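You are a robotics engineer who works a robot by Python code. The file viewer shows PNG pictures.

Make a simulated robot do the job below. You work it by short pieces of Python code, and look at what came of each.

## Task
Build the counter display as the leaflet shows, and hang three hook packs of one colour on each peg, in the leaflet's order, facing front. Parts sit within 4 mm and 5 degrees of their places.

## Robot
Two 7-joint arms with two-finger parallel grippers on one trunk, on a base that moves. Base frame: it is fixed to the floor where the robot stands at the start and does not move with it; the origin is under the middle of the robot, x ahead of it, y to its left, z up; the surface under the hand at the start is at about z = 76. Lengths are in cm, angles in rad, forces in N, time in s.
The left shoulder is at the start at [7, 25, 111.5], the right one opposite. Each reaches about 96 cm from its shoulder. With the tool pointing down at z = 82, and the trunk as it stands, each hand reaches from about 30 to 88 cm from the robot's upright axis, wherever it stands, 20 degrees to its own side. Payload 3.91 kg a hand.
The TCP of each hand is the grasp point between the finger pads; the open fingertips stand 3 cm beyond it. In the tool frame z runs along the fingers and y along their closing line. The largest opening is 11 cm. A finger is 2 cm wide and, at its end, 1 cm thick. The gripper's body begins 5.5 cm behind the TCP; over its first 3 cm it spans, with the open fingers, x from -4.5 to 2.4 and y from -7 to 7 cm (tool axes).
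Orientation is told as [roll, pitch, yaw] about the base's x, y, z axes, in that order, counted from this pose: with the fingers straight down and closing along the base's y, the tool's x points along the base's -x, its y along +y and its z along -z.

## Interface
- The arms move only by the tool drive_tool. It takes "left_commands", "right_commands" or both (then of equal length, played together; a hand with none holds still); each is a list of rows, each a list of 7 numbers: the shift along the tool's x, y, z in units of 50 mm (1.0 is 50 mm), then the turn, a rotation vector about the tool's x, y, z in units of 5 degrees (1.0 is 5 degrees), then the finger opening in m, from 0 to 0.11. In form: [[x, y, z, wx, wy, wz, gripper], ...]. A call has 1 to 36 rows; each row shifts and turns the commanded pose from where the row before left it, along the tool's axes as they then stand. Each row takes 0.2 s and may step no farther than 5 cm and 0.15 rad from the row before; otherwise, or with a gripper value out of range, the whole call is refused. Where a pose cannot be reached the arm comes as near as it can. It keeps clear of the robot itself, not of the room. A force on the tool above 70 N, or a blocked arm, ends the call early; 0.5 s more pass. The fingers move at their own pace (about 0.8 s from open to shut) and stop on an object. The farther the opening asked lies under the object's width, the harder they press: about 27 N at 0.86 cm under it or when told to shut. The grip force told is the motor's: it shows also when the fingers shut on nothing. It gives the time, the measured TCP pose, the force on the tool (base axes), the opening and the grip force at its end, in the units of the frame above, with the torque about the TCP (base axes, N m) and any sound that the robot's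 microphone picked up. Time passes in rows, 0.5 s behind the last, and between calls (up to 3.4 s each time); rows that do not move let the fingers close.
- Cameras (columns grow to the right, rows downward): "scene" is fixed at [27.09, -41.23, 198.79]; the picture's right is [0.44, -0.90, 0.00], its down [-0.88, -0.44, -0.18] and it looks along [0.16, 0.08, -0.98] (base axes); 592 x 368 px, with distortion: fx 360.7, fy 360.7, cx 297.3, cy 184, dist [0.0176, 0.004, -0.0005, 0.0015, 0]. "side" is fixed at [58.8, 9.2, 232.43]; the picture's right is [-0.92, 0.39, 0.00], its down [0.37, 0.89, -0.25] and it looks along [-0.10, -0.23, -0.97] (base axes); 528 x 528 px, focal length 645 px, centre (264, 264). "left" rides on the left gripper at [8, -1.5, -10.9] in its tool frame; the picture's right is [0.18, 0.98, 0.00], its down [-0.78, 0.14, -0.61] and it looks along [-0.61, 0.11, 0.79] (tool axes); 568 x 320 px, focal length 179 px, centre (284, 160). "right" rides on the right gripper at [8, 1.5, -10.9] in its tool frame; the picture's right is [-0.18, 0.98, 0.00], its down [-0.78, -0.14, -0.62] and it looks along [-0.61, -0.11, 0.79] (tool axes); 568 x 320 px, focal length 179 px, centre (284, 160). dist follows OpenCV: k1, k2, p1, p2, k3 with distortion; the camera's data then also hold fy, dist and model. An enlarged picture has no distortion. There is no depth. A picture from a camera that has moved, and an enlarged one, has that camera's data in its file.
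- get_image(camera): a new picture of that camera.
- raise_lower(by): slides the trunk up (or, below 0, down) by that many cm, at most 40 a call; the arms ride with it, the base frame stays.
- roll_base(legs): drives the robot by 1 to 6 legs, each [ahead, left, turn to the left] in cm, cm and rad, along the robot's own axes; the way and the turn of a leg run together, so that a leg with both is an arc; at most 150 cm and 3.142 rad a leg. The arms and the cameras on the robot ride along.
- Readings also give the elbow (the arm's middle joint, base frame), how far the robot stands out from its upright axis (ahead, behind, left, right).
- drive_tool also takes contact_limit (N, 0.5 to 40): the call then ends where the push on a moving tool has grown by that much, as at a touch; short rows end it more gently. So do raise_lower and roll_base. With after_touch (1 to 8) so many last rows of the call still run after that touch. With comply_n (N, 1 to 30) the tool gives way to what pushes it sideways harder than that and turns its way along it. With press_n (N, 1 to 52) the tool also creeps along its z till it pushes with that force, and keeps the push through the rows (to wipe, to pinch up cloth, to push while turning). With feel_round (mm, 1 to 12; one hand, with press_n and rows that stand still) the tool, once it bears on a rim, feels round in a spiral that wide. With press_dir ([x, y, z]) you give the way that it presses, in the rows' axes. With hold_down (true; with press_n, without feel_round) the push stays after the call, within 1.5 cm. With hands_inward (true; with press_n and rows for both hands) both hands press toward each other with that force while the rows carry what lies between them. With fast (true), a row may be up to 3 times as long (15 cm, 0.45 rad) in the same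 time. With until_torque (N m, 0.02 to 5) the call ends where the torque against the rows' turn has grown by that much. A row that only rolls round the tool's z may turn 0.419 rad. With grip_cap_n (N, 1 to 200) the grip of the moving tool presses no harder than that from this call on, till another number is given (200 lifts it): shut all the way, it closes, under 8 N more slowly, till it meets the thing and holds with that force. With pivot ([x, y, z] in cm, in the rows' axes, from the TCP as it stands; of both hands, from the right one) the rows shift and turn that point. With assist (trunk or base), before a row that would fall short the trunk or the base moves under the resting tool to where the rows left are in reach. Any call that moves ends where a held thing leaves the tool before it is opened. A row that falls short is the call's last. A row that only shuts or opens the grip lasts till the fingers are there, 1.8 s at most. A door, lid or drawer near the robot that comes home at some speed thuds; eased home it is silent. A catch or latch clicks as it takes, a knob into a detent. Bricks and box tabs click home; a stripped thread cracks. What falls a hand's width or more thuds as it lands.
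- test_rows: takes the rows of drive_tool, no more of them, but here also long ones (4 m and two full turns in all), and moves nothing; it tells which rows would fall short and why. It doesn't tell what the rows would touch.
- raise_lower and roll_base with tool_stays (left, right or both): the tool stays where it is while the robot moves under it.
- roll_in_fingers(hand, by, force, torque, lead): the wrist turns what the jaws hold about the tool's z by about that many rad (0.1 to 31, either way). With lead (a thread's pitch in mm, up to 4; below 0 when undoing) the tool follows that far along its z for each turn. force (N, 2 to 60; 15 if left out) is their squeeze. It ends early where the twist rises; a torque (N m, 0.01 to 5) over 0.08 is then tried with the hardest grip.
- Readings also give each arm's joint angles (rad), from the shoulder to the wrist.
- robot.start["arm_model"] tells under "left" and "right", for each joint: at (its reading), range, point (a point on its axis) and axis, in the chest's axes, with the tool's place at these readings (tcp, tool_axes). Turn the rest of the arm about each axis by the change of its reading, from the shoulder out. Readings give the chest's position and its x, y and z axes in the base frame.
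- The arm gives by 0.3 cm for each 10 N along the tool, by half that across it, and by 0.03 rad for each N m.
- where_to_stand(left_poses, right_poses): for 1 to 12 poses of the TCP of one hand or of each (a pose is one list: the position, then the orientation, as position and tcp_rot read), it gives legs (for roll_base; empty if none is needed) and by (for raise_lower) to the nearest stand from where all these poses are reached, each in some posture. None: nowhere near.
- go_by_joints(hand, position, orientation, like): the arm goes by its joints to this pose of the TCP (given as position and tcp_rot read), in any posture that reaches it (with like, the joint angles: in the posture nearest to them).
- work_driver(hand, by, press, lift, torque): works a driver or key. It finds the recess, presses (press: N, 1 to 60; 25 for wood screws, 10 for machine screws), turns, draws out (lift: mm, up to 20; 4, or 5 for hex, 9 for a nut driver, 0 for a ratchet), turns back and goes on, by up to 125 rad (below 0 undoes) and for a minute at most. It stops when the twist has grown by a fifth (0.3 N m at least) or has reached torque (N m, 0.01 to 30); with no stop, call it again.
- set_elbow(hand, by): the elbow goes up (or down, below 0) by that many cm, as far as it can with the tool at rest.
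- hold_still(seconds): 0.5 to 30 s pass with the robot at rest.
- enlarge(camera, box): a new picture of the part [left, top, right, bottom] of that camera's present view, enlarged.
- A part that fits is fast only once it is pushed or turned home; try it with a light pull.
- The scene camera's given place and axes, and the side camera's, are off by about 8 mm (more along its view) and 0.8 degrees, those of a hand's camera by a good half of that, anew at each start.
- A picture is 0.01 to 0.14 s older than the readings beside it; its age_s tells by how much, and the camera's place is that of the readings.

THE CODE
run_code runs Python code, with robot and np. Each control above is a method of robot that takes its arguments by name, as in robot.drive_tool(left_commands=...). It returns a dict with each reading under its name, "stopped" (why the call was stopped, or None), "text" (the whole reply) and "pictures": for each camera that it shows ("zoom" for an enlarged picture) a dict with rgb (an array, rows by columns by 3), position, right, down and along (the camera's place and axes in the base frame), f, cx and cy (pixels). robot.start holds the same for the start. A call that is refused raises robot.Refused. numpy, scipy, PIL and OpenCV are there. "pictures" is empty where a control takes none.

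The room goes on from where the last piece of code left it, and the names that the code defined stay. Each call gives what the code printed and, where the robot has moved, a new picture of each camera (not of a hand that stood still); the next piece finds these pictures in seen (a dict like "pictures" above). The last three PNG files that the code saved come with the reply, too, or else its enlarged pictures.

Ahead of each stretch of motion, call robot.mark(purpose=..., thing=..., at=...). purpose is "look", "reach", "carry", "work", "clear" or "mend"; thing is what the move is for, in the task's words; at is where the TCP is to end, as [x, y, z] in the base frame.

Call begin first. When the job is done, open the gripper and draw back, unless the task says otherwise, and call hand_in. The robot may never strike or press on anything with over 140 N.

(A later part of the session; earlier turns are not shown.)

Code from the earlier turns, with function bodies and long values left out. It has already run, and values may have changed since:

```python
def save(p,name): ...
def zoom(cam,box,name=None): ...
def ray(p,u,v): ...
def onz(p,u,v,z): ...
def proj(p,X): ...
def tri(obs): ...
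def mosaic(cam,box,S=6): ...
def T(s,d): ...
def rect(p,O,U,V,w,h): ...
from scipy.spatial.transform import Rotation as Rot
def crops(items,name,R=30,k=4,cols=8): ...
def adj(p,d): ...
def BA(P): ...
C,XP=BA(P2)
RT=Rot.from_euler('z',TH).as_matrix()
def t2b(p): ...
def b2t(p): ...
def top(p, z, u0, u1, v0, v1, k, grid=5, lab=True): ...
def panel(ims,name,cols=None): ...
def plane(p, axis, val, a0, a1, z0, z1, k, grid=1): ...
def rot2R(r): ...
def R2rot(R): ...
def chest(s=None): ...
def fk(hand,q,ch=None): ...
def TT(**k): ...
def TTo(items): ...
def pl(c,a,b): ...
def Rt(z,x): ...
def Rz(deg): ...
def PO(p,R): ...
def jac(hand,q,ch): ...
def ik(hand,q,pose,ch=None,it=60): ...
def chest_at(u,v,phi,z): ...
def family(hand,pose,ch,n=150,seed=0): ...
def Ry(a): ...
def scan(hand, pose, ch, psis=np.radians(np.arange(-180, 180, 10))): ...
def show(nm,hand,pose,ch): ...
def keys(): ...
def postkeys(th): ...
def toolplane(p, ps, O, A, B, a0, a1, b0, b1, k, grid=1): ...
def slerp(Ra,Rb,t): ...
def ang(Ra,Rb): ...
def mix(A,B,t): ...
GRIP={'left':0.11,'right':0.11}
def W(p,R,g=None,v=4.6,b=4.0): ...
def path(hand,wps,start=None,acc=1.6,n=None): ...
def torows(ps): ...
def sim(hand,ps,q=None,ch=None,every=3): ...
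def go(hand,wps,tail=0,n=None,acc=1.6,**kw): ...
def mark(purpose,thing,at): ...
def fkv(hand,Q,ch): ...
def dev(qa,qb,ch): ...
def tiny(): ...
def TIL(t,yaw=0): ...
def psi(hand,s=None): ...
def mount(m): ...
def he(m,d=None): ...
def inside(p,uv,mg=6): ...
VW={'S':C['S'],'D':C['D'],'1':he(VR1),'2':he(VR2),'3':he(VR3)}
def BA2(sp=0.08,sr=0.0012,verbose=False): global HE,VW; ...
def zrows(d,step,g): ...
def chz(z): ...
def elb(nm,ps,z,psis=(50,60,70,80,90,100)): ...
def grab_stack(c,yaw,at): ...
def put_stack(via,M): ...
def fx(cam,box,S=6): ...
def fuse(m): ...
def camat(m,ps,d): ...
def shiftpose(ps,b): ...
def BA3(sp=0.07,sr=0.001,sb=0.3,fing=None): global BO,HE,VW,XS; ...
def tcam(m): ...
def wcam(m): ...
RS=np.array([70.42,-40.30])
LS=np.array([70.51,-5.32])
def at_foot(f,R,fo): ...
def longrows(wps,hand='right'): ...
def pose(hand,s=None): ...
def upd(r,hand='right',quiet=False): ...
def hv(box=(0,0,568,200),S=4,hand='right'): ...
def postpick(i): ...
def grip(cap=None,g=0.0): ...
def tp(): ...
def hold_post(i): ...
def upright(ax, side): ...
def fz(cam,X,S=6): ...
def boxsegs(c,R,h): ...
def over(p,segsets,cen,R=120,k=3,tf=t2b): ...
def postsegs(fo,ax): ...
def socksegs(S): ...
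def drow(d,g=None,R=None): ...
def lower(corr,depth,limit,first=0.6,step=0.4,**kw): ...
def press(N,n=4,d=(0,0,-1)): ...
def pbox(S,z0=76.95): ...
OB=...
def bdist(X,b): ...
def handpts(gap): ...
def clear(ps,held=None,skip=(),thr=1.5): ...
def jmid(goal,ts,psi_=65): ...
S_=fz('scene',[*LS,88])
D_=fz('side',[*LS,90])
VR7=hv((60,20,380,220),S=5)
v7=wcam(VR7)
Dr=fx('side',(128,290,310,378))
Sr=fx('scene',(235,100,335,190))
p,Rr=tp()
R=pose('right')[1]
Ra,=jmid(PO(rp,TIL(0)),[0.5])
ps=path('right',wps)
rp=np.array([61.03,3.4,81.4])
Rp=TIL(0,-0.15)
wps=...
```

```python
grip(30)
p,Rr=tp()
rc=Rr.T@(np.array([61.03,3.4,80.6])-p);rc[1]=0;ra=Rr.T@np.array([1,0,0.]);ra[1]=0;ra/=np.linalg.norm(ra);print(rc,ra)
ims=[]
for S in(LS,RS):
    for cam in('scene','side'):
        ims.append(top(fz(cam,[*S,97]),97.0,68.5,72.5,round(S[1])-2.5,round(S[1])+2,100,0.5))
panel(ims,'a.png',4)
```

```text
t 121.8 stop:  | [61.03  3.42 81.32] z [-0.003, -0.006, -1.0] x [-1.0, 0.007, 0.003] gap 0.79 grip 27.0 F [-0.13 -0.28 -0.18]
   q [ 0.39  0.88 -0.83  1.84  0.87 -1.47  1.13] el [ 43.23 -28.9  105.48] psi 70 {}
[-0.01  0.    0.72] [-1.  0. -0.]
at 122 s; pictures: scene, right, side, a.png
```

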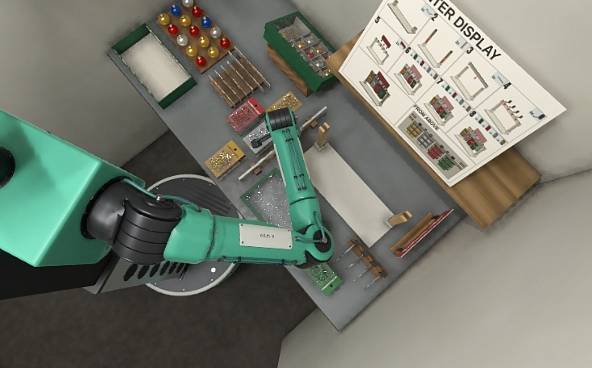

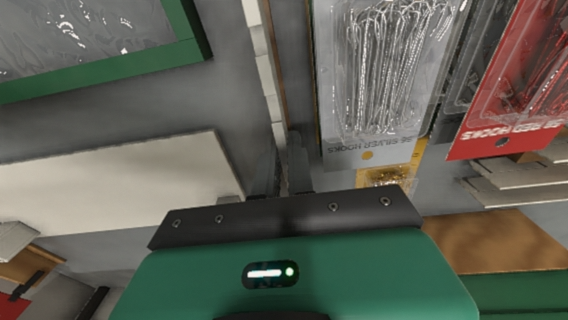

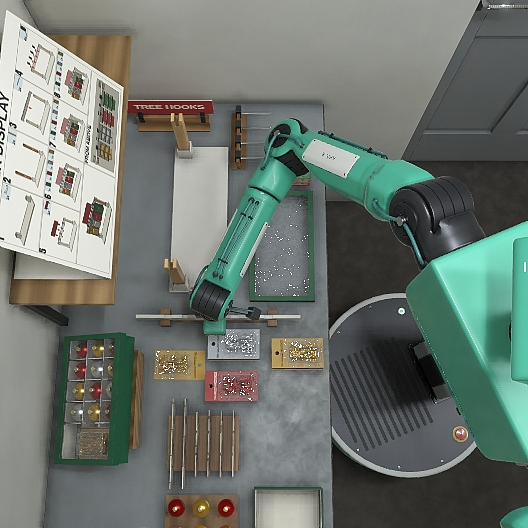

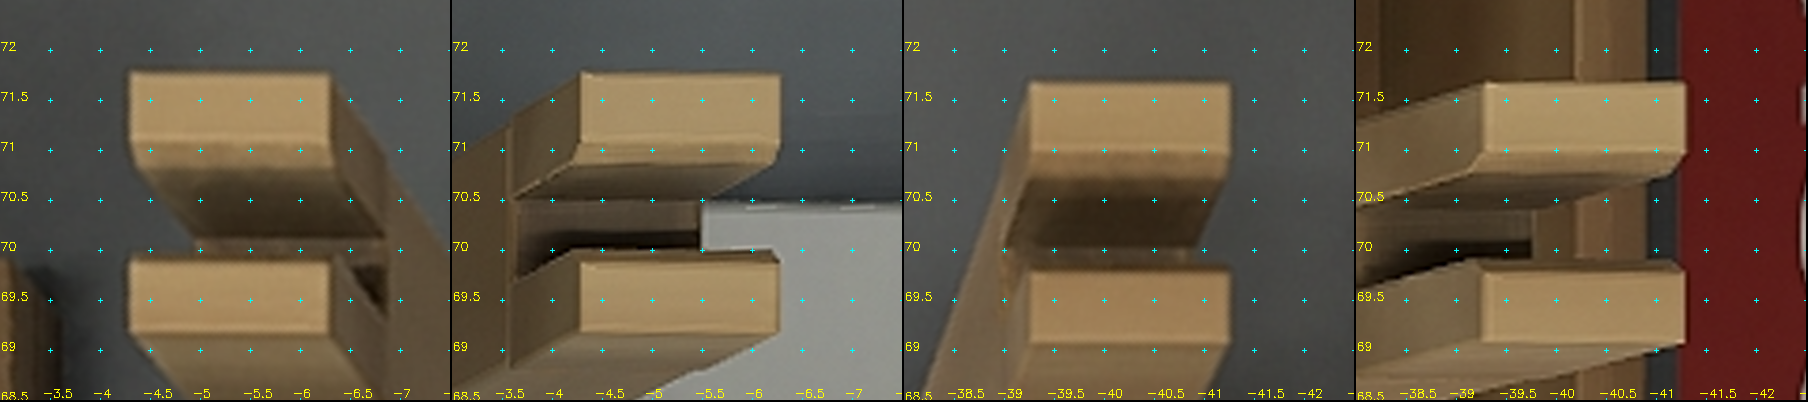

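```python
RC=np.array([70.43,-22.78])
A=np.column_stack([ra,[0,1,0],np.cross(ra,[0,1,0])]);B=np.column_stack([[0,-1,0],[1,0,0],np.cross([0,-1,0],[1,0,0])])
Rf=Rz(-0.16)@RT@B@A.T;print(RT.T@Rf)
tgt=np.r_[RC,101.2]-(RT.T@Rf)@rc
R=pose('right')[1];p,_=tp()
wps=[W(p+[0,0,6],None,v=2.5,b=2),W([57,2,103.5],R,b=5),W([62,-14,104.5],slerp(R,Rf,0.65),b=8),W(tgt+[-0.5,0,2.3],Rf,b=2),W(tgt,Rf,v=1.5)]
held=np.array([rc+ra*t+[0,y,z] for t in np.linspace(-19.65,19.65,41) for y in(-.4,.4) for z in(0,3)]+[rc+ra*t+[0,0,3.8] for t in(-19.6,-18.7,18.7,19.6)])
del OB['rail0']
ps=path('right',wps,acc=1.2);clear(ps,held)
mark('carry','rail',np.r_[RC,97.9])
go('right',wps,tail=2,acc=1.2)
def railsegs():
    p,Rr=tp();c=p+Rr@rc;a=Rr@ra;y=Rr[:,1];z=np.cross(a,y);z*=np.sign(z[2]);M=np.column_stack([a,y,z])
    return boxsegs(c-1.5*z,M,np.array([19.65,0.4,1.5]))+boxsegs(c-3.4*z+19.15*a,M,np.array([.5,.4,.4]))+boxsegs(c-3.4*z-19.15*a,M,np.array([.5,.4,.4])),c,a
sg,c,a=railsegs();print(c,np.round(a,4).tolist())
ims=[over(fz(cam,[*S,99]),[(sg,(0,255,255))],[*S,99],R=70,k=4) for S in(LS,RS) for cam in('scene','side')]
panel(ims,'a.png',4)
```

```text
[[ 0.  1.  0.]
 [ 1. -0.  0.]
 [ 0.  0. -1.]]
near: {('hand', 'M1'): (1.4, 0), ('held', 'table'): (0.8, 0), ('held', 'lpost'): (0.5, 20), ('held', 'rpost'): (0.5, 20)} of 21
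t 126.3 stop:  | [ 70.66 -22.84 101.91] z [0.009, 0.006, -1.0] x [-0.005, 1.0, 0.006] gap 0.8 grip 27.2 F [ 0.01  0.2  -2.52]
   q [ 0.35  1.54 -0.55  1.76  1.51 -1.37  2.16] el [ 38.82 -41.52 127.99] psi 96 {}
   rows 22 err [ 0.23 -0.06 -0.02] 0.012
[ 70.66 -22.84 101.18] [0.0054, -1.0, -0.0029]
at 126 s; pictures: scene, right, side
```

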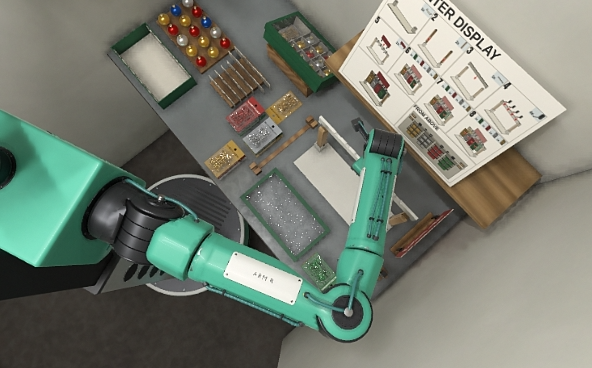

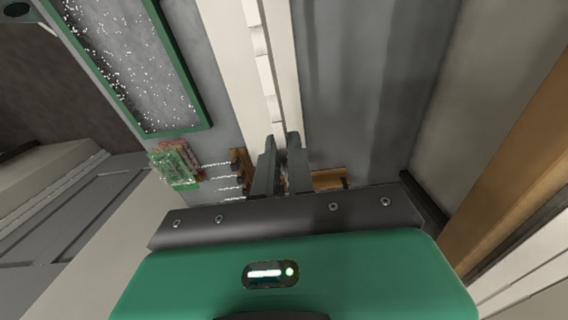

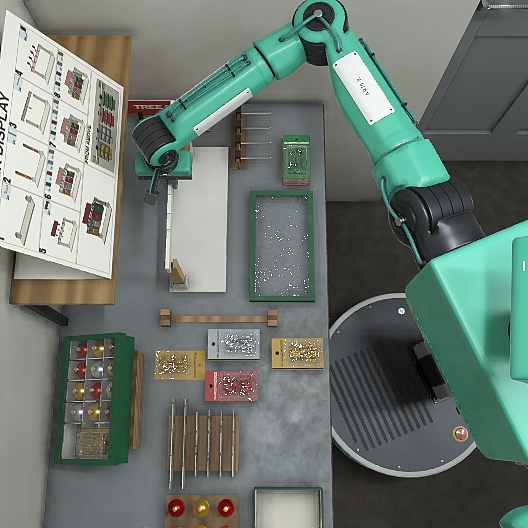

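View /workdir/runs/start0/a.png

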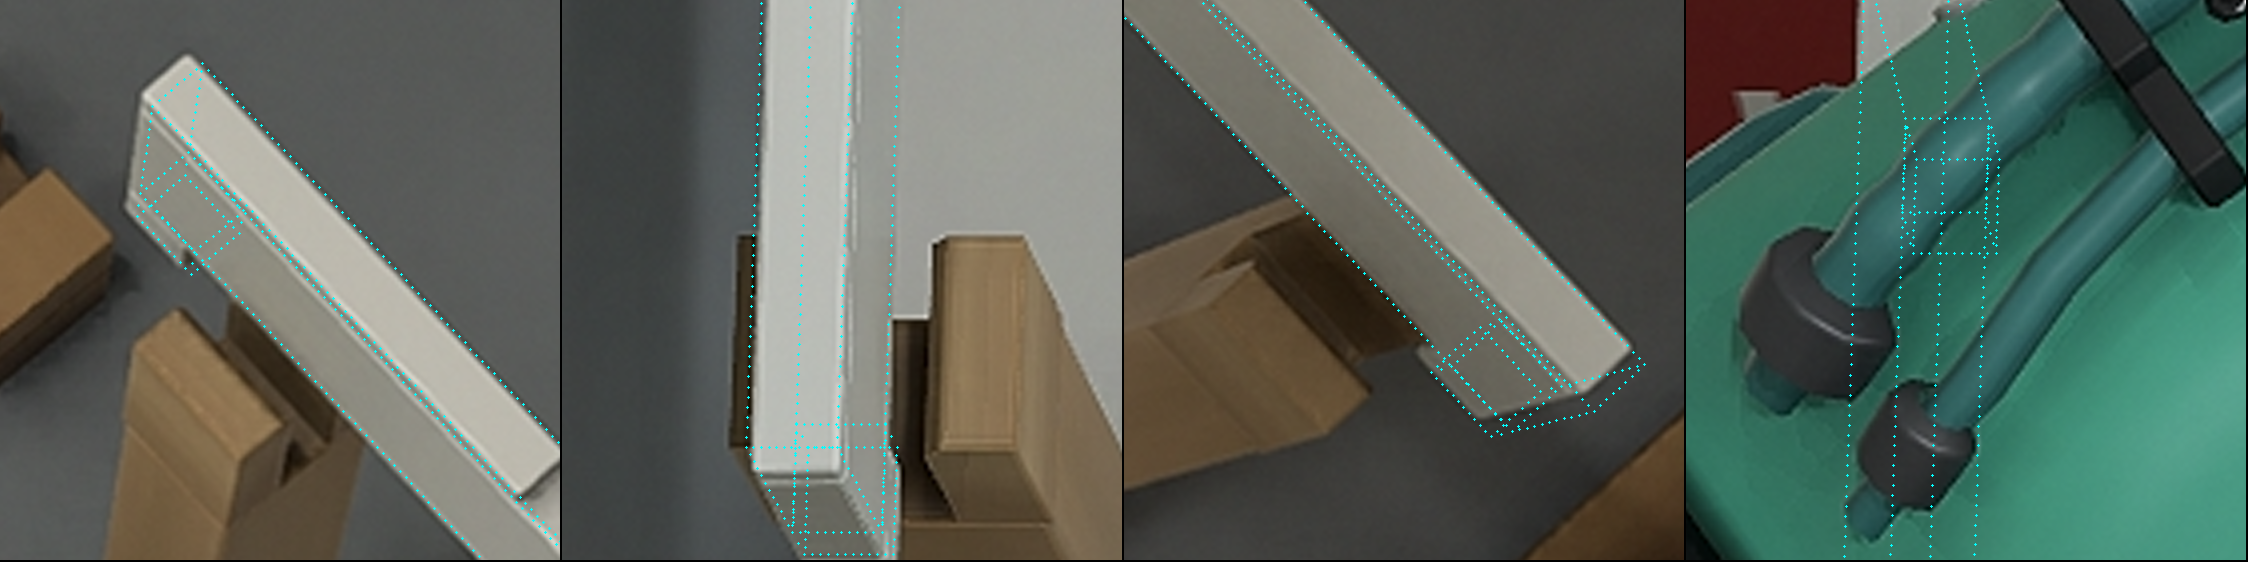

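```python
NI=[0]
def out(ims,cols=None):
    NI[0]+=1;panel(ims,'v%03d.png'%NI[0],cols)
out([top(fz('scene',[70.5,-3.5,101]),101.2,69,72,-5,-2,120,0.5),top(fz('side',[70.5,-3.5,101]),101.2,69,72,-5,-2,120,0.5),top(fz('scene',[70.5,-42,101]),101.2,69,72,-43.5,-40.5,120,0.5)])
```

```text
at 126 s; pictures: v001.png
```

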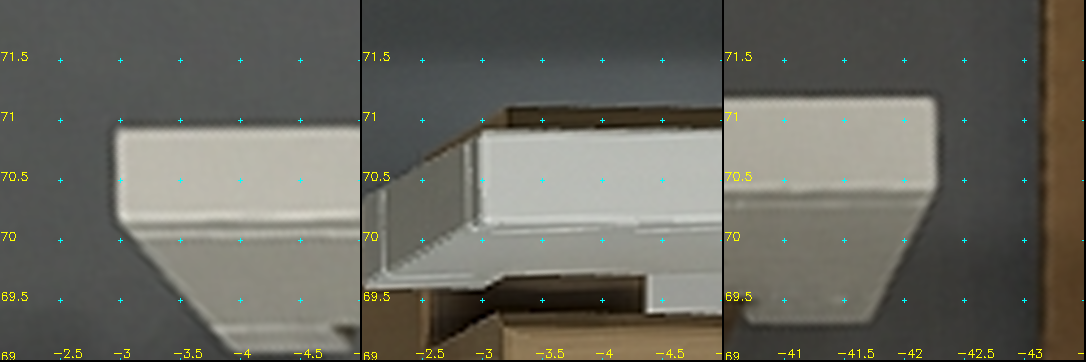

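```python
def crow(d,Rn=None,frac=1.0,g=None):
    R=pose('right')[1];row=drow(np.array(d)*frac,g)
    if Rn is not None: row[3:6]=[float(x) for x in np.degrees(Rot.from_matrix(R.T@Rn).as_rotvec())/5*frac]
    return row
def lower2(corr,Rn,depth,limit,first=0.2,slow=1.2,step=0.4,**kw):
    rows=[crow([corr[0],corr[1],-first],Rn,0.5)]*2
    Rn=pose('right')[1] if Rn is None else Rn
    k=int(round(slow/0.2));rows+=[drow([0,0,-0.2],R=Rn)]*k
    rest=depth-first-0.2*k
    if rest>0: n=int(np.ceil(rest/step));rows+=[drow([0,0,-rest/n],R=Rn)]*n
    return upd(robot.drive_tool(right_commands=rows,contact_limit=limit,**kw))
mark('work','rail into the posts',np.r_[RC,97.9])
r=lower2([-0.24,-0.16],Rz(-0.05)@Rf,4.5,5,slow=1.6)
print(railsegs()[1:])
```

```text
t 130.3 stop: stopped in row 17 (right hand): the force on the tool changed by as mu | [ 70.41 -22.88  98.12] z [-0.006, 0.002, -1.0] x [0.004, 1.0, 0.002] gap 0.8 grip 27.2 F [-0.18 -0.08 -0.7 ]
   q [ 0.32  1.5  -0.58  1.73  1.47 -1.33  2.17] el [ 38.91 -41.36 126.74] psi 98 {}
(array([ 70.4 , -22.88,  97.4 ]), array([-0., -1.,  0.]))
at 130 s; pictures: scene, right, side
```

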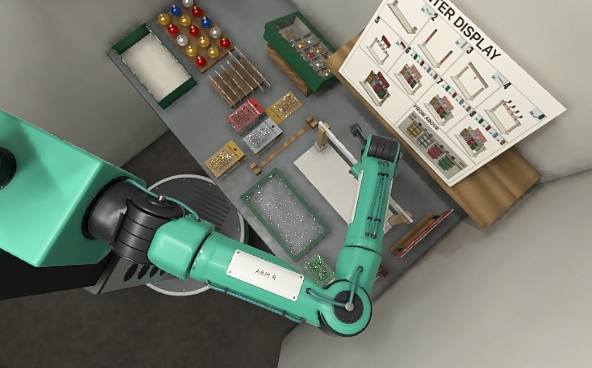

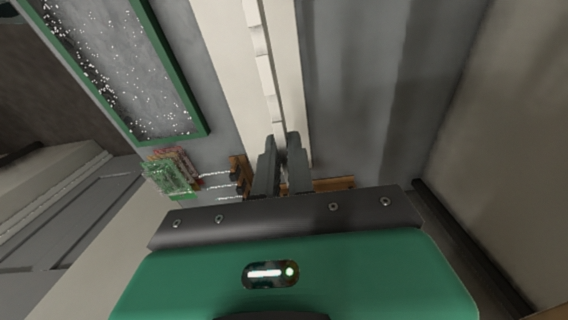

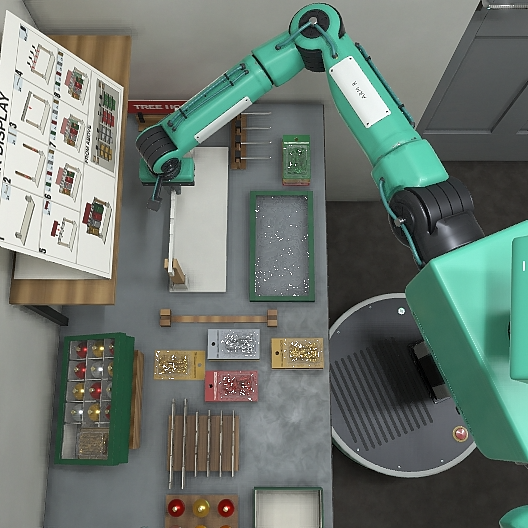

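```python
out([top(C[c],82.35,54,59,-52.5,-36,60,1) for c in 'SDR']+[plane(VW['4'],'v',-37.9,46,60,75.5,83.5,70,0.5)[:, :],plane(VW['4'],'v',-37.05,54,60,75.5,83.5,70,0.5)],2)
```

```text
at 130 s; pictures: v002.png
```

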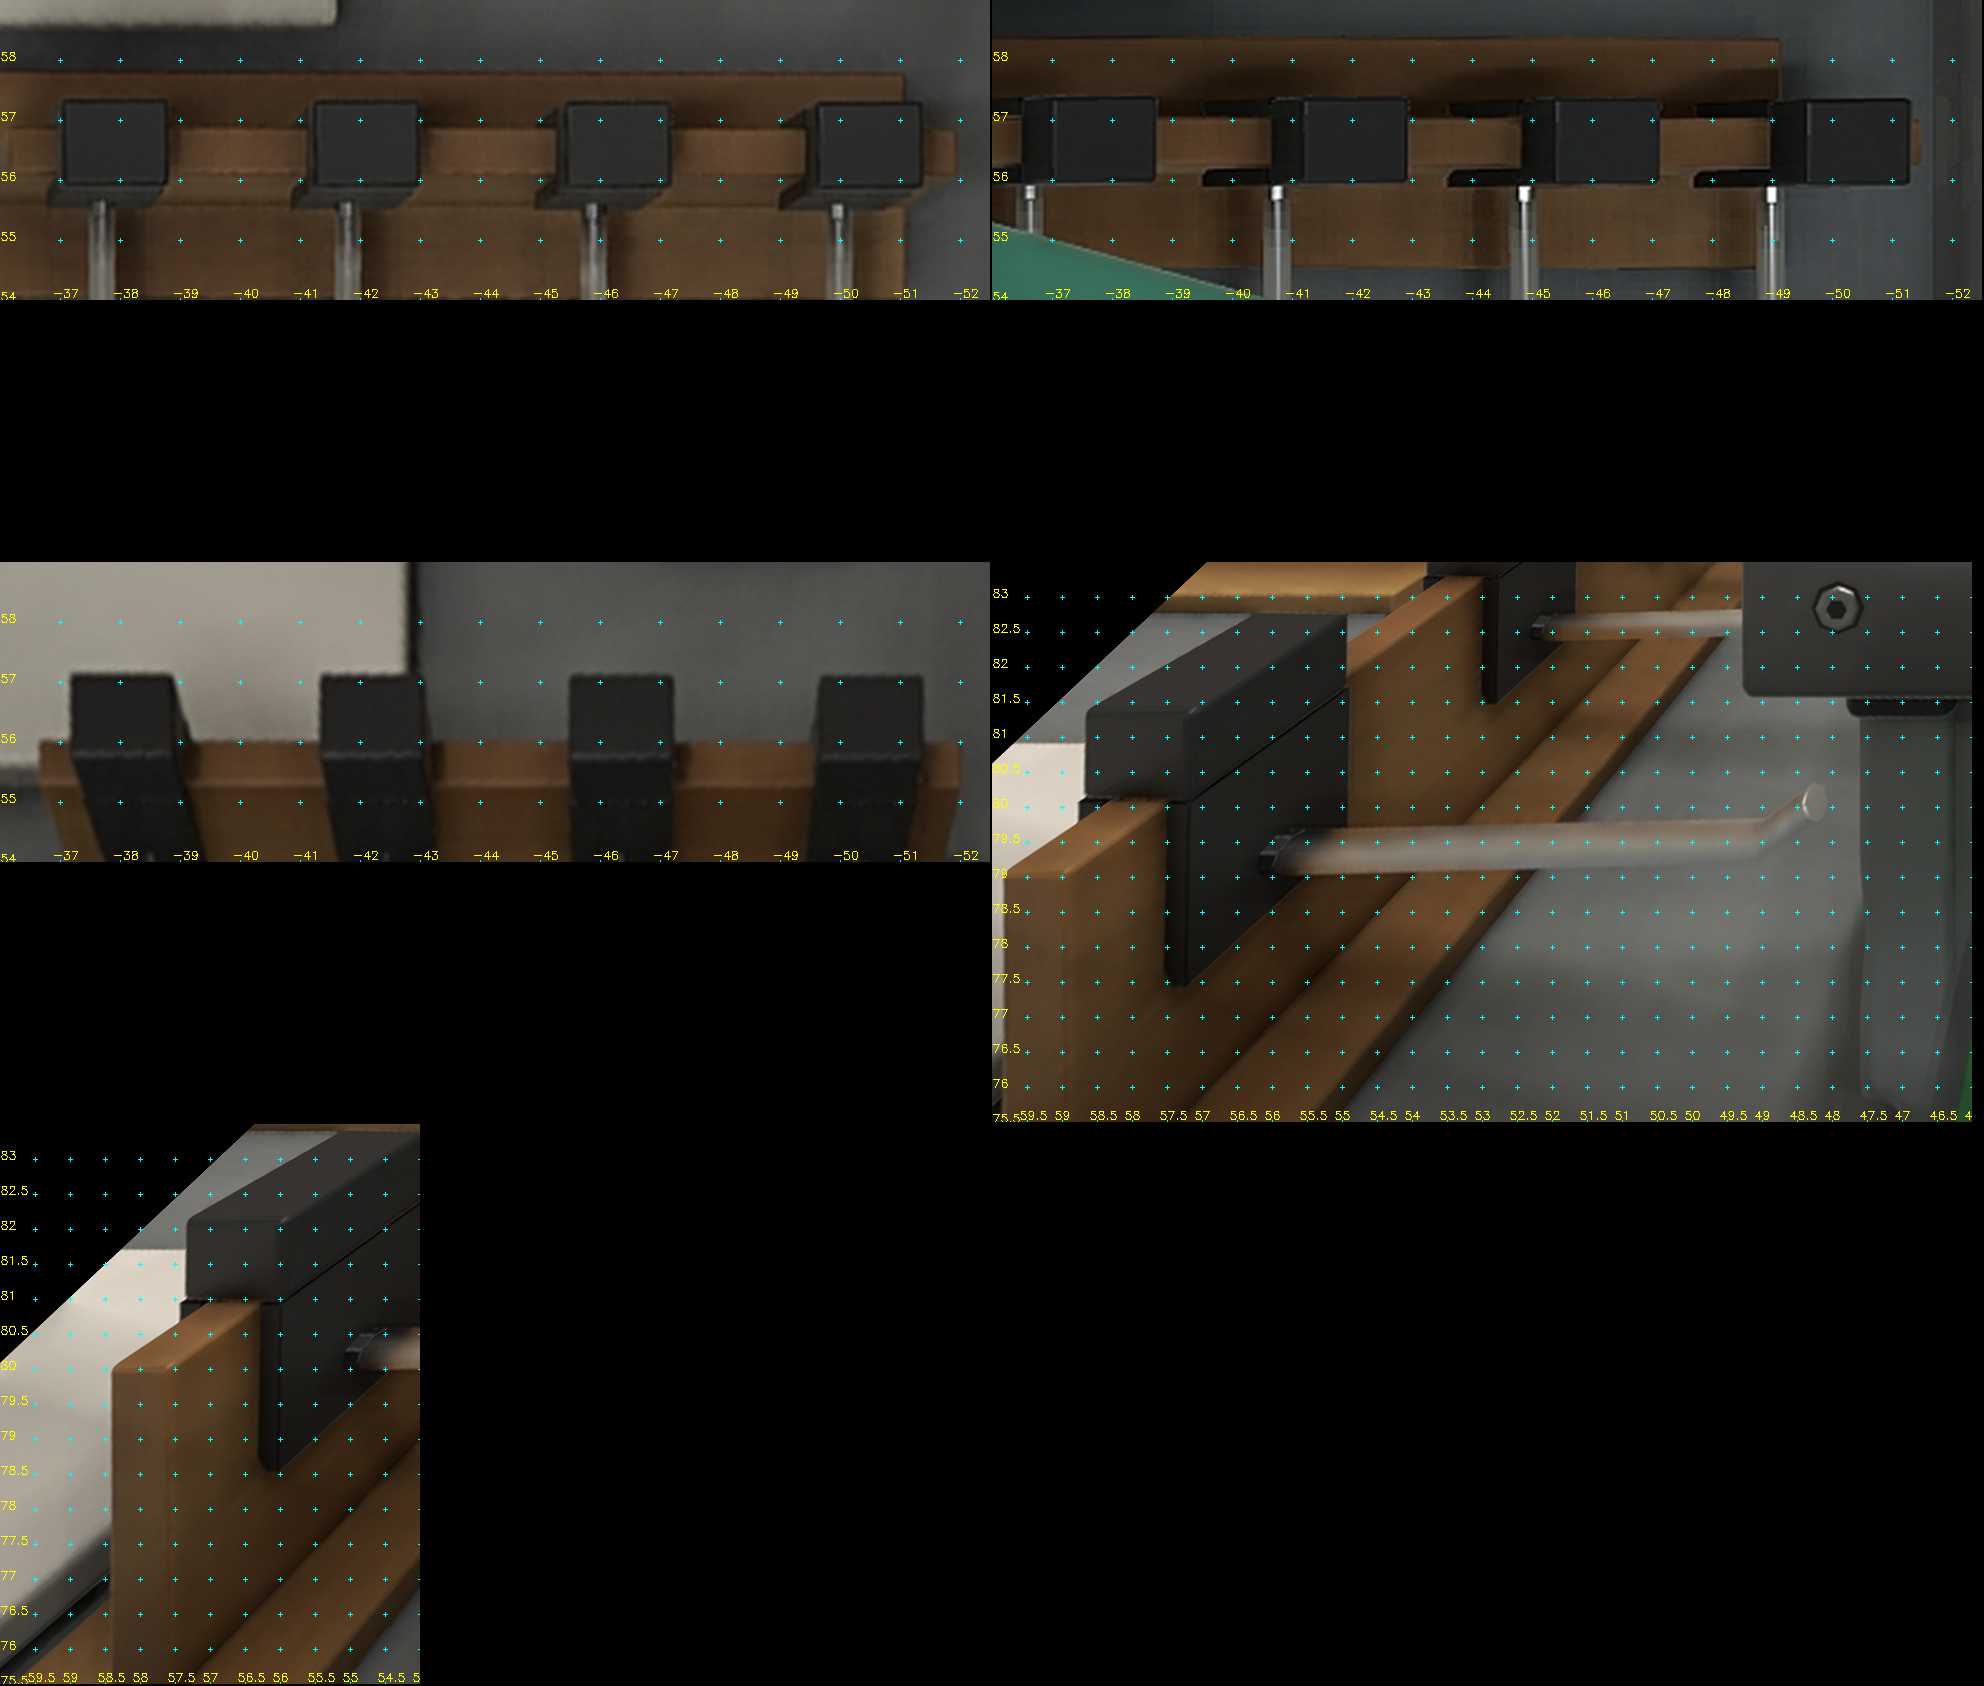

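```python
OB['rail']=(70.0,70.85,-42.5,-3.1,93.4,97.3)
PEG=[-37.92,-42.1,-46.27,-50.47];PU=56.65
def RPEG(t=0):
    a=np.radians(t);return Rt([0,-np.sin(a),-np.cos(a)],[0,1,0])
def pegpick(i):
    t=12 if i==3 else 0;R=RPEG(t);return np.array([PU,PEG[i],80.25+0.02*t])-3*(RT.T@R)[:,2],R
p,_=tp();R=pose('right')[1]
mark('clear','rail',p+[0,0,4.5])
grip(g=0.028)
tcp,Rp=pegpick(0)
mark('reach','first peg',tcp)
wps=[W(p+[0,0,5],R,b=1.5),W([62,-31,101],Rp,0.03,b=4),W(tcp+[0,0,7],Rp,b=3),W(tcp,Rp,v=2)]
clear(path('right',wps),skip=('pegs',));go('right',wps,tail=1)
Dr=fx('side',(128,105,216,300));Sr=fx('scene',(310,110,420,235))
out([top(p_,97.25,69,72,-43.5,-2,40,1) for p_ in(Dr,Sr)],1)
```

```text
t 130.9 stop:  | [ 70.38 -22.92  98.09] z [-0.009, 0.002, -1.0] x [0.003, 1.0, 0.002] gap 2.75 grip 0.1 F [ 0.14  0.11 -1.03]
   q [ 0.32  1.5  -0.58  1.73  1.47 -1.33  2.16] el [ 38.84 -41.18 126.37] psi 97 {}
near: {('hand', 'rail'): (0.9, 0)} of 12
t 133.5 stop:  | [ 56.46 -37.79  83.06] z [0.004, 0.002, -1.0] x [0.005, 1.0, 0.002] gap 2.97 grip 0.0 F [ 0.23 -0.55  0.7 ]
   q [ 0.19  1.71 -1.2   1.67  1.67 -0.55  1.91] el [ 36.31 -42.19 133.48] psi 142 {}
   rows 12 err [-0.19  0.13 -0.19] 0.007
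at 134 s; pictures: scene, right, side, v003.png
```

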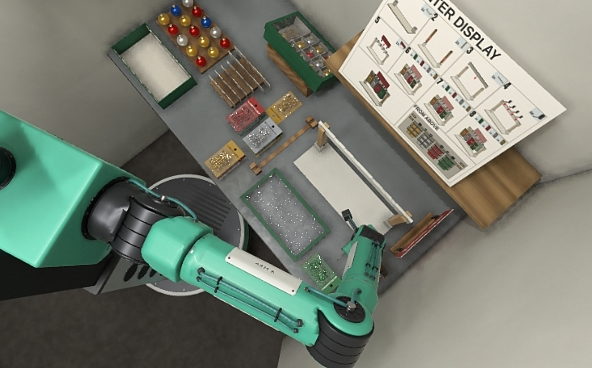

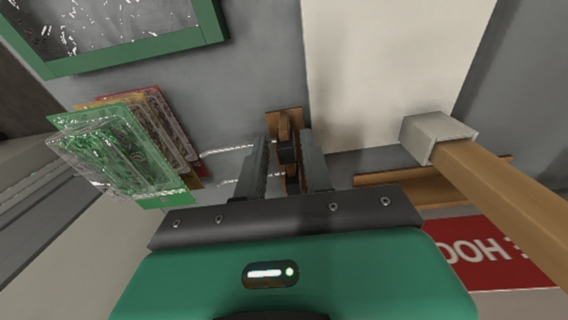

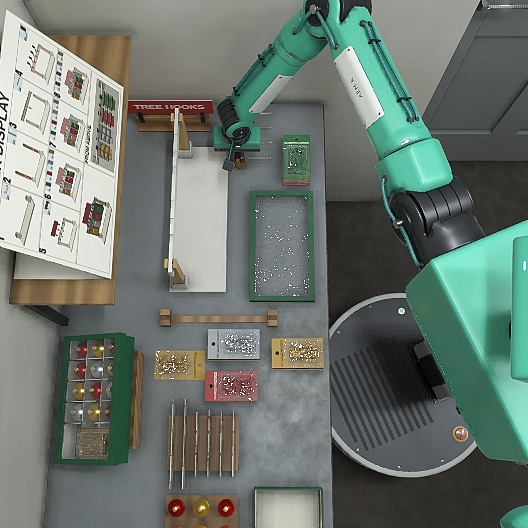

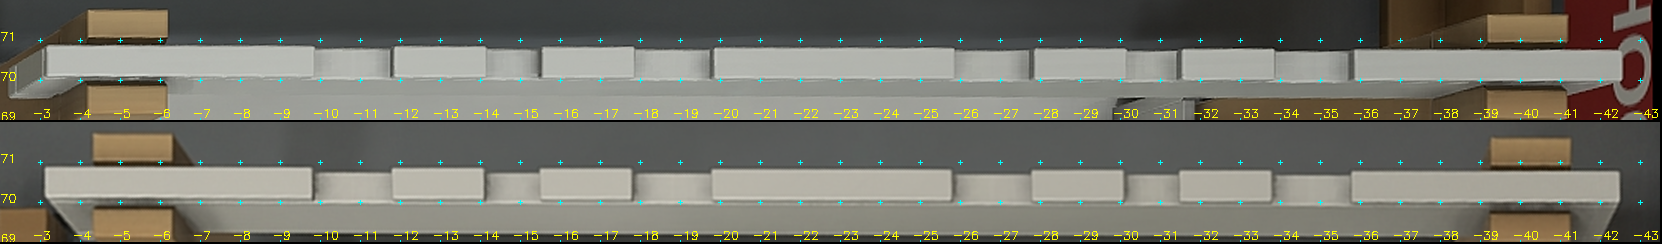

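```python
NOTCH=[-10.82,-18.80,-26.78,-34.78];ZR=97.33
def railu(v): return 70.47+(v+3.1)*0.07/39.3
def grip_at(tcp,cap):
    p,_=tp();d=tcp-p
    rows=[drow(d)] if np.linalg.norm(d)>0.12 else []
    r=upd(robot.drive_tool(right_commands=rows+[[0,0,0,0,0,0,0.0]],grip_cap_n=cap));GRIP['right']=0.0
def peg_carry(i,k):
    global pc,pz,Rf
    p,Rr=tp();R=pose('right')[1]
    pc=Rr.T@(np.array([PU,PEG[i],82.2])-p);pc[1]=0;pz=Rr.T@np.array([0,0,1.]);pz[1]=0;pz/=np.linalg.norm(pz)
    A=np.column_stack([pz,[0,1,0],np.cross(pz,[0,1,0])]);B=np.column_stack([[0,0,1],[1,0,0],np.cross([0,0,1],[1,0,0])]);Rf=Rz(-0.1)@RT@B@A.T
    v=NOTCH[k];tgt=np.array([railu(v),v,ZR+3.7+0.55])-(RT.T@Rf)@pc
    mark('carry','peg',tgt-[0,0,3.5])
    wps=[W(p+[0,0,7],None,v=2.5,b=2.5),W([61,0.6*p[1]+0.4*v,101.5],Rf,b=6),W(tgt+[-1,0,2.3],Rf,b=2),W(tgt,Rf,v=1.5)]
    held=np.array([pc+pz*h+[0,y,0]+np.cross(pz,[0,1,0])*x for h in(0,-3.7) for y in(-.7,.7) for x in(-.87,.87)]+[pc-2.8*pz+[0,-y,0] for y in(3,6,8.4)])
    clear(path('right',wps),held,skip=('pegs',));return go('right',wps,tail=2)
def peg_look(k):
    v=NOTCH[k];m=hv((213,60,355,200),S=4);w=wcam(m);p,Rr=tp();c=p+Rr@pc;print('clip top',c,'off',c[:2]-[railu(v),v])
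    sg=boxsegs(c-1.85*(Rr@pz),np.column_stack([Rr[:,1],np.cross(Rr@pz,Rr[:,1]),Rr@pz]),np.array([.7,.865,1.85]))
    rs=boxsegs([railu(v),v+2.15,ZR],np.eye(3),np.array([.4,1.15,0]))+boxsegs([railu(v),v-2.15,ZR],np.eye(3),np.array([.4,1.15,0]))
    ss=[(sg,(0,255,255)),(rs,(255,0,255))];cen=[railu(v),v,99.5]
    out([over(w,ss,cen,R=200,k=1.4),over(fz('side',cen),ss,cen,R=80,k=3.5),over(fz('scene',cen),ss,cen,R=80,k=3.5)])
grip_at(tcp,15)
peg_carry(0,0);peg_look(0)
```

```text
t 134.7 stop:  | [ 56.67 -37.91  83.29] z [0.001, -0.001, -1.0] x [0.006, 1.0, -0.001] gap 1.4 grip 14.9 F [-2.32 -0.42  0.1 ]
   q [ 0.19  1.72 -1.19  1.67  1.68 -0.56  1.9 ] el [ 36.31 -42.19 133.48] psi 141 {}
near: {('held', 'rail'): (0.6, 13)} of 14
t 137.9 stop:  | [ 70.34 -10.86 102.93] z [0.002, -0.003, -1.0] x [0.005, 1.0, -0.003] gap 1.39 grip 15.2 F [ 0.05  0.05 -0.28]
   q [ 0.51  1.22 -0.49  1.86  1.29 -1.7   2.41] el [ 43.41 -36.7  117.87] psi 75 {}
   rows 15 err [-0.12 -0.05  0.26] 0.004
clip top [ 70.34 -10.87 101.84] off [-0.12 -0.05]
at 138 s; pictures: scene, right, side, v004.png
```

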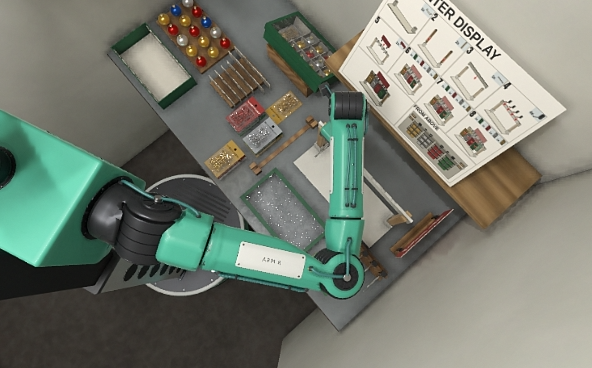

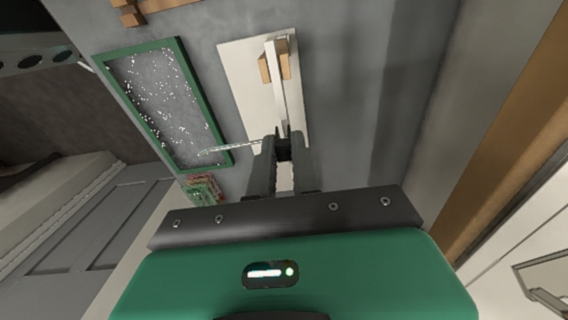

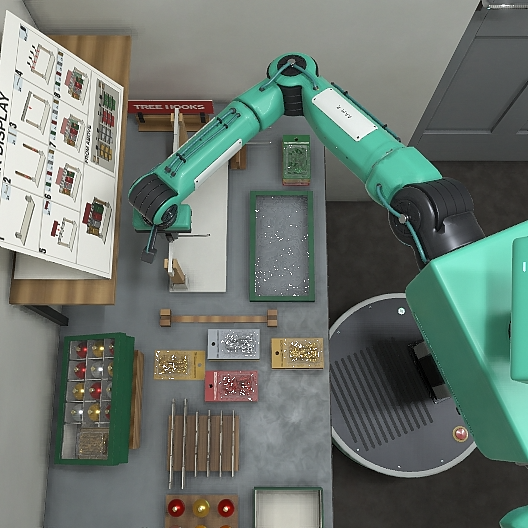

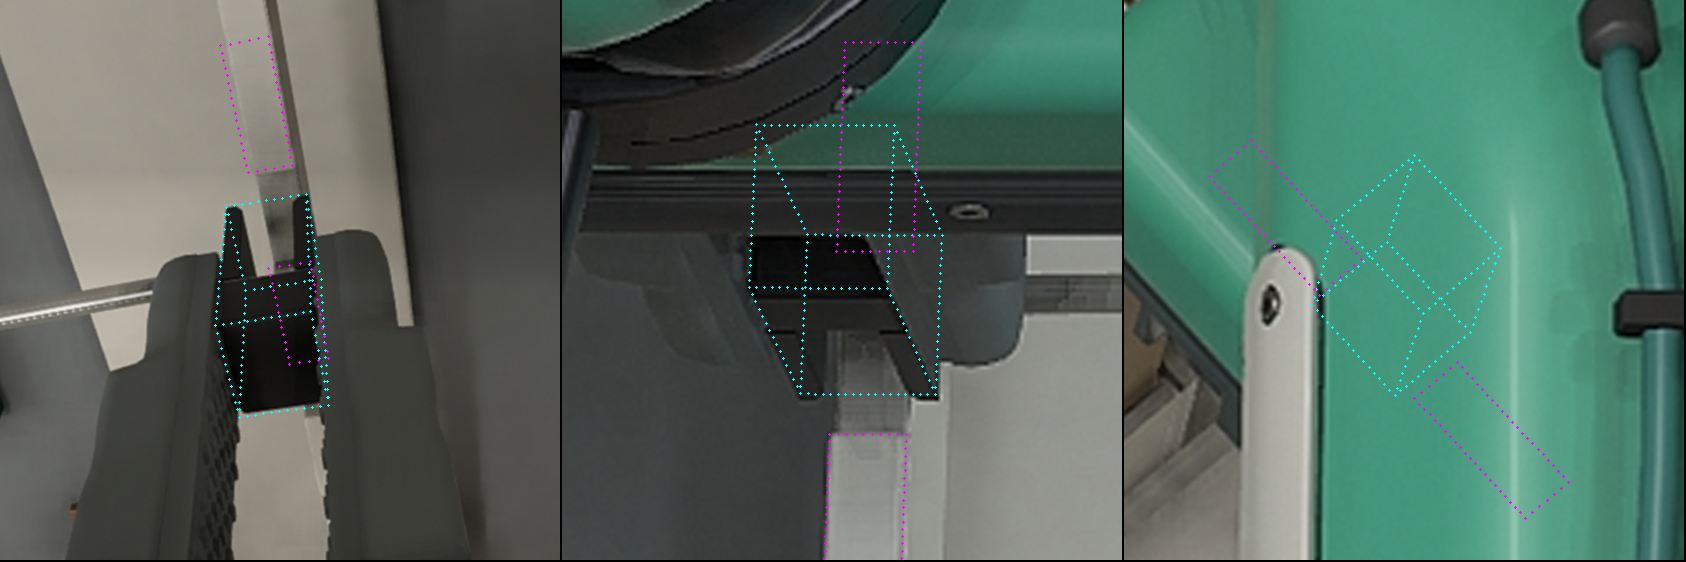

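```python
def peg_lower(k,extra=(0,0)):
    v=NOTCH[k];p,Rr=tp();c=p+Rr@pc
    mark('work','peg onto the rail',p-[0,0,c[2]-98.2])
    r=lower2(np.array([railu(v),v])-c[:2]+extra,Rf,c[2]-98.2+0.45,4,slow=1.0,step=0.45)
    p,Rr=tp();print('clip top',p+Rr@pc);return r
peg_lower(0,(0,-0.03))
```

```text
t 141.3 stop: stopped in row 14 (right hand): the force on the tool changed by as mu | [ 70.54 -10.87  99.29] z [-0.001, -0.0, -1.0] x [-0.004, 1.0, -0.0] gap 1.39 grip 14.5 F [ 0.1 -0.5  1.3]
   q [ 0.47  1.2  -0.51  1.83  1.25 -1.64  2.38] el [ 43.47 -36.75 116.32] psi 76 {}
clip top [ 70.53 -10.88  98.2 ]
at 141 s; pictures: scene, right, side
```

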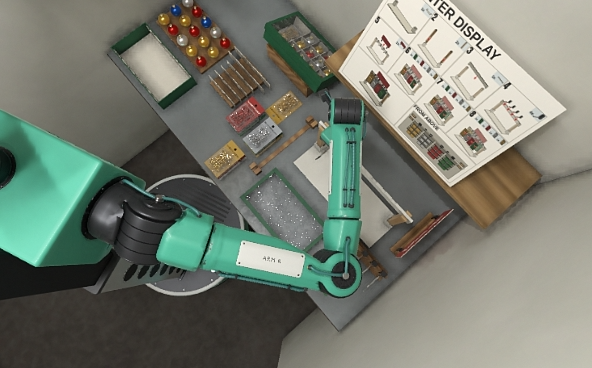

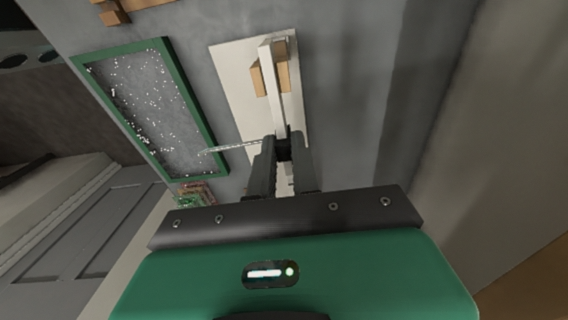

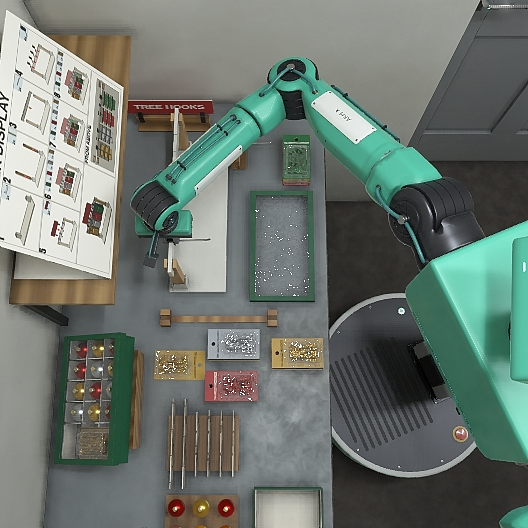

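```python
def peg_fetch(i):
    p,_=tp();R=pose('right')[1]
    OB['peg%d'%(i-1)]=(61.8,71.2,NOTCH[i-1]-.3,NOTCH[i-1]+.3,95,96.2)
    mark('clear','peg',p+[0,0,4]);grip(g=0.028)
    tcp,Rp=pegpick(i);mark('reach','next peg',tcp)
    wps=[W(p+[0,0,4.5],R,b=1.5),W([61,0.4*p[1]+0.6*tcp[1]+2,101],Rp,0.03,b=4),W(tcp+[0,0.02*(7*12 if i==3 else 0),7],Rp,b=3),W(tcp,Rp,v=2)]
    clear(path('right',wps),skip=('pegs',));r=go('right',wps,tail=1)
    if r is None or r['stopped']: return False
    grip_at(tcp,15);return True
if peg_fetch(1):
    if peg_carry(1,1): peg_look(1)
```

```text
t 142.1 stop:  | [ 70.51 -10.87  99.18] z [-0.003, 0.001, -1.0] x [-0.005, 1.0, 0.001] gap 2.8 grip 0.0 F [-0.25  0.11  0.87]
   q [ 0.46  1.2  -0.51  1.83  1.25 -1.64  2.38] el [ 43.47 -36.75 116.32] psi 76 {}
near: {('hand', 'rail'): (0.9, 0), ('hand', 'peg0'): (0.6, 0)} of 15
t 145.5 stop:  | [ 56.44 -42.02  83.43] z [0.002, 0.002, -1.0] x [-0.0, 1.0, 0.002] gap 2.94 grip 0.0 F [ 0.03  0.45 -0.1 ]
   q [ 0.22  1.73 -1.26  1.58  1.86 -0.54  1.69] el [ 36.31 -42.38 133.83] psi 145 {}
   rows 15 err [-0.21  0.08  0.18] 0.003
t 146.8 stop:  | [ 56.67 -42.23  83.14] z [-0.0, 0.005, -1.0] x [0.002, 1.0, 0.005] gap 1.4 grip 14.6 F [-4.09  0.46  0.4 ]
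   q [ 0.22  1.72 -1.26  1.57  1.87 -0.55  1.67] el [ 36.37 -42.39 133.32] psi 145 {}
near: {('held', 'rail'): (0.6, 12)} of 13
t 149.7 stop:  | [ 70.49 -18.79 102.17] z [0.005, 0.001, -1.0] x [0.002, 1.0, 0.001] gap 1.4 grip 14.4 F [ 0.22 -0.35 -0.07]
   q [ 0.28  1.4  -0.34  1.8   1.39 -1.54  2.25] el [ 39.91 -40.38 122.42] psi 85 {}
   rows 14 err [ 0.04  0.15 -0.34] 0.007
clip top [ 70.49 -18.66 101.24] off [0.05 0.14]
at 150 s; pictures: scene, right, side, v005.png
```

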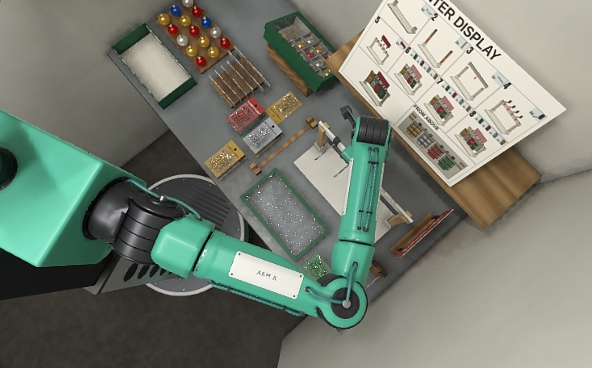

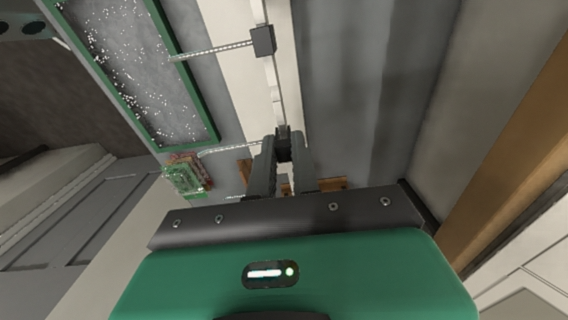

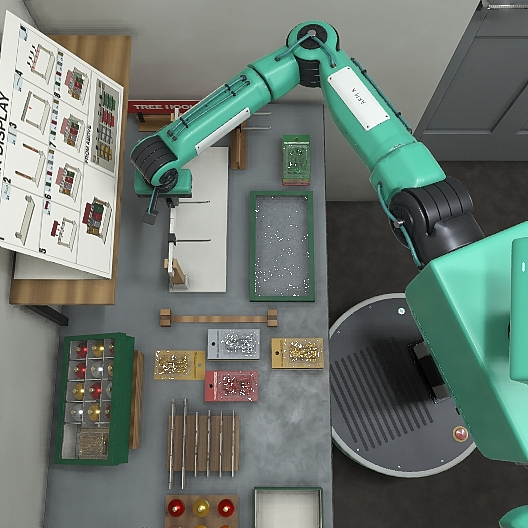

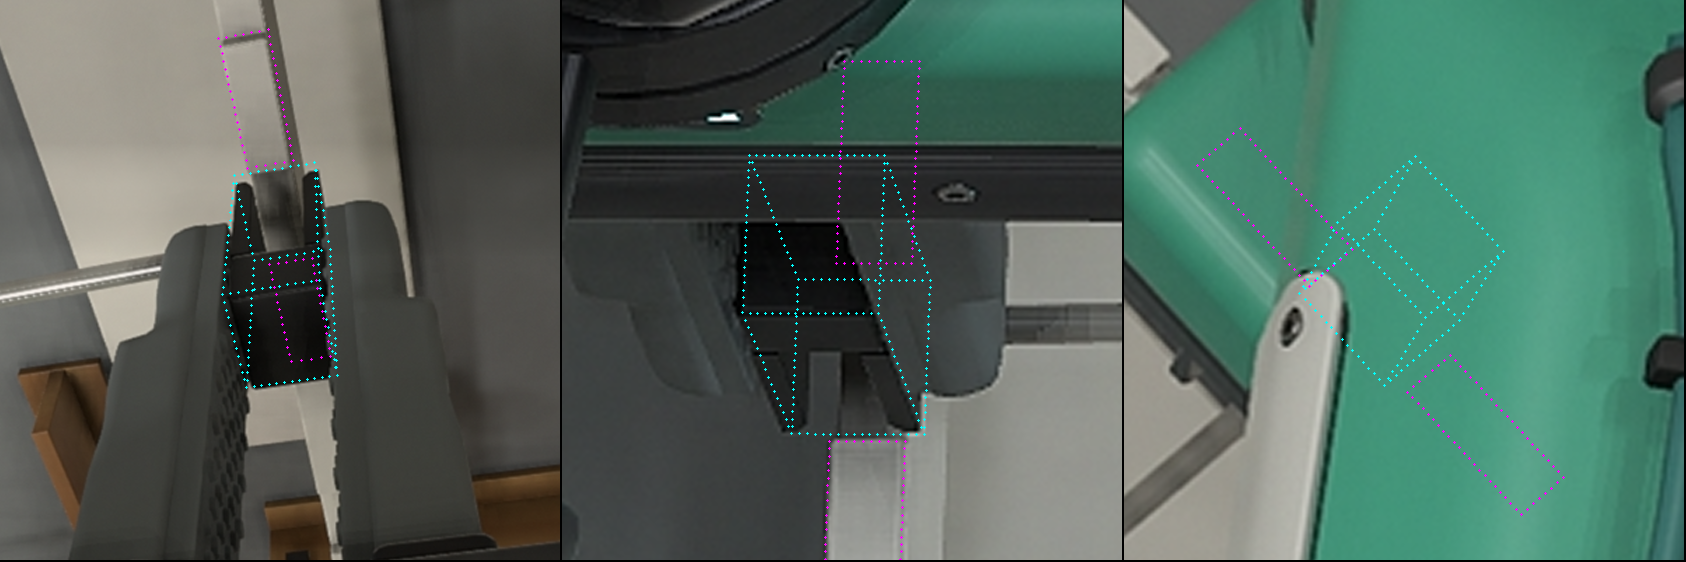

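```python
r=peg_lower(1,(-0.05,0.02))
p,Rr=tp()
if abs((p+Rr@pc)[2]-98.2)<0.2:
    PU=56.57
    if peg_fetch(2):
        if peg_carry(2,2): peg_look(2)
```

```text
t 152.9 stop: stopped in row 13 (right hand): the force on the tool changed by as mu | [ 70.48 -18.74  99.52] z [-0.002, 0.008, -1.0] x [0.002, 1.0, 0.008] gap 1.4 grip 14.3 F [0.42 0.28 0.9 ]
   q [ 0.25  1.38 -0.36  1.78  1.37 -1.5   2.24] el [ 40.05 -40.35 121.69] psi 86 {}
clip top [ 70.48 -18.61  98.59]
at 153 s; pictures: scene, right, side
```

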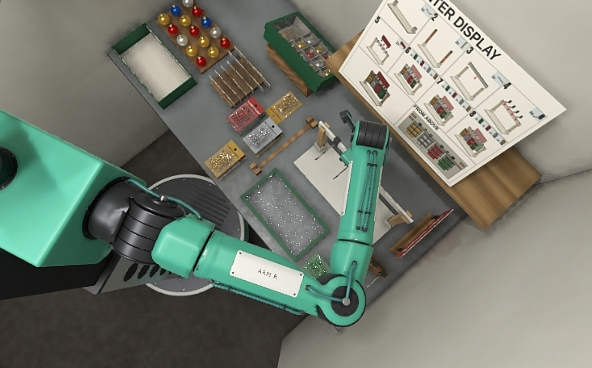

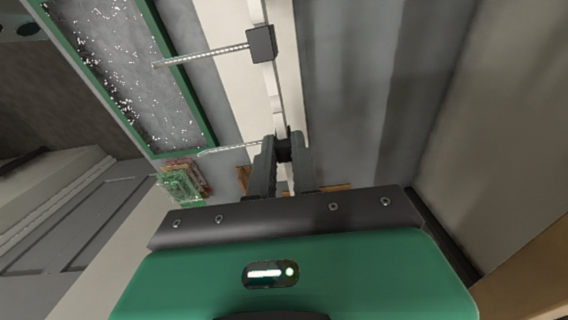

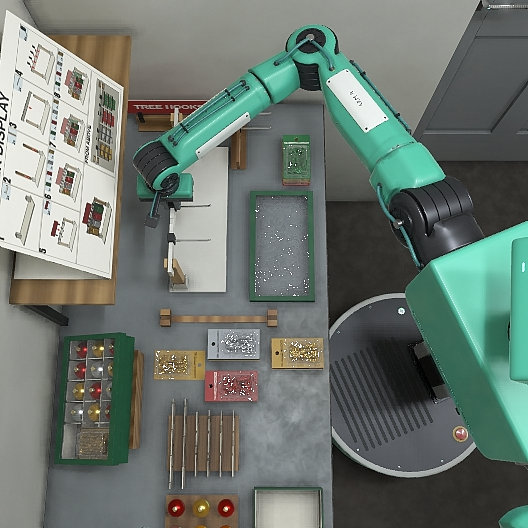

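```python
def peg_seat(k):
    v=NOTCH[k];p,Rr=tp();c=p+Rr@pc
    if c[2]<98.38: return True
    dv=v-c[1];print('dv',dv)
    upd(robot.drive_tool(right_commands=[drow([0,dv*0.6,0.02])]*2+[drow([0,0,-0.15])]*5,contact_limit=4))
    p,Rr=tp();c=p+Rr@pc;print('clip top',c);return c[2]<98.38
print(peg_seat(1))
```

```text
dv -0.19060229958247632
t 154.9 stop: stopped in row 7 (right hand): the force on the tool changed by as muc | [ 70.45 -18.97  99.07] z [-0.002, 0.007, -1.0] x [0.002, 1.0, 0.007] gap 1.4 grip 14.9 F [-0.28 -0.12 -0.2 ]
   q [ 0.24  1.38 -0.36  1.78  1.37 -1.49  2.24] el [ 39.64 -40.38 121.58] psi 86 {}
clip top [ 70.44 -18.83  98.13]
True
at 155 s; pictures: scene, right, side
```

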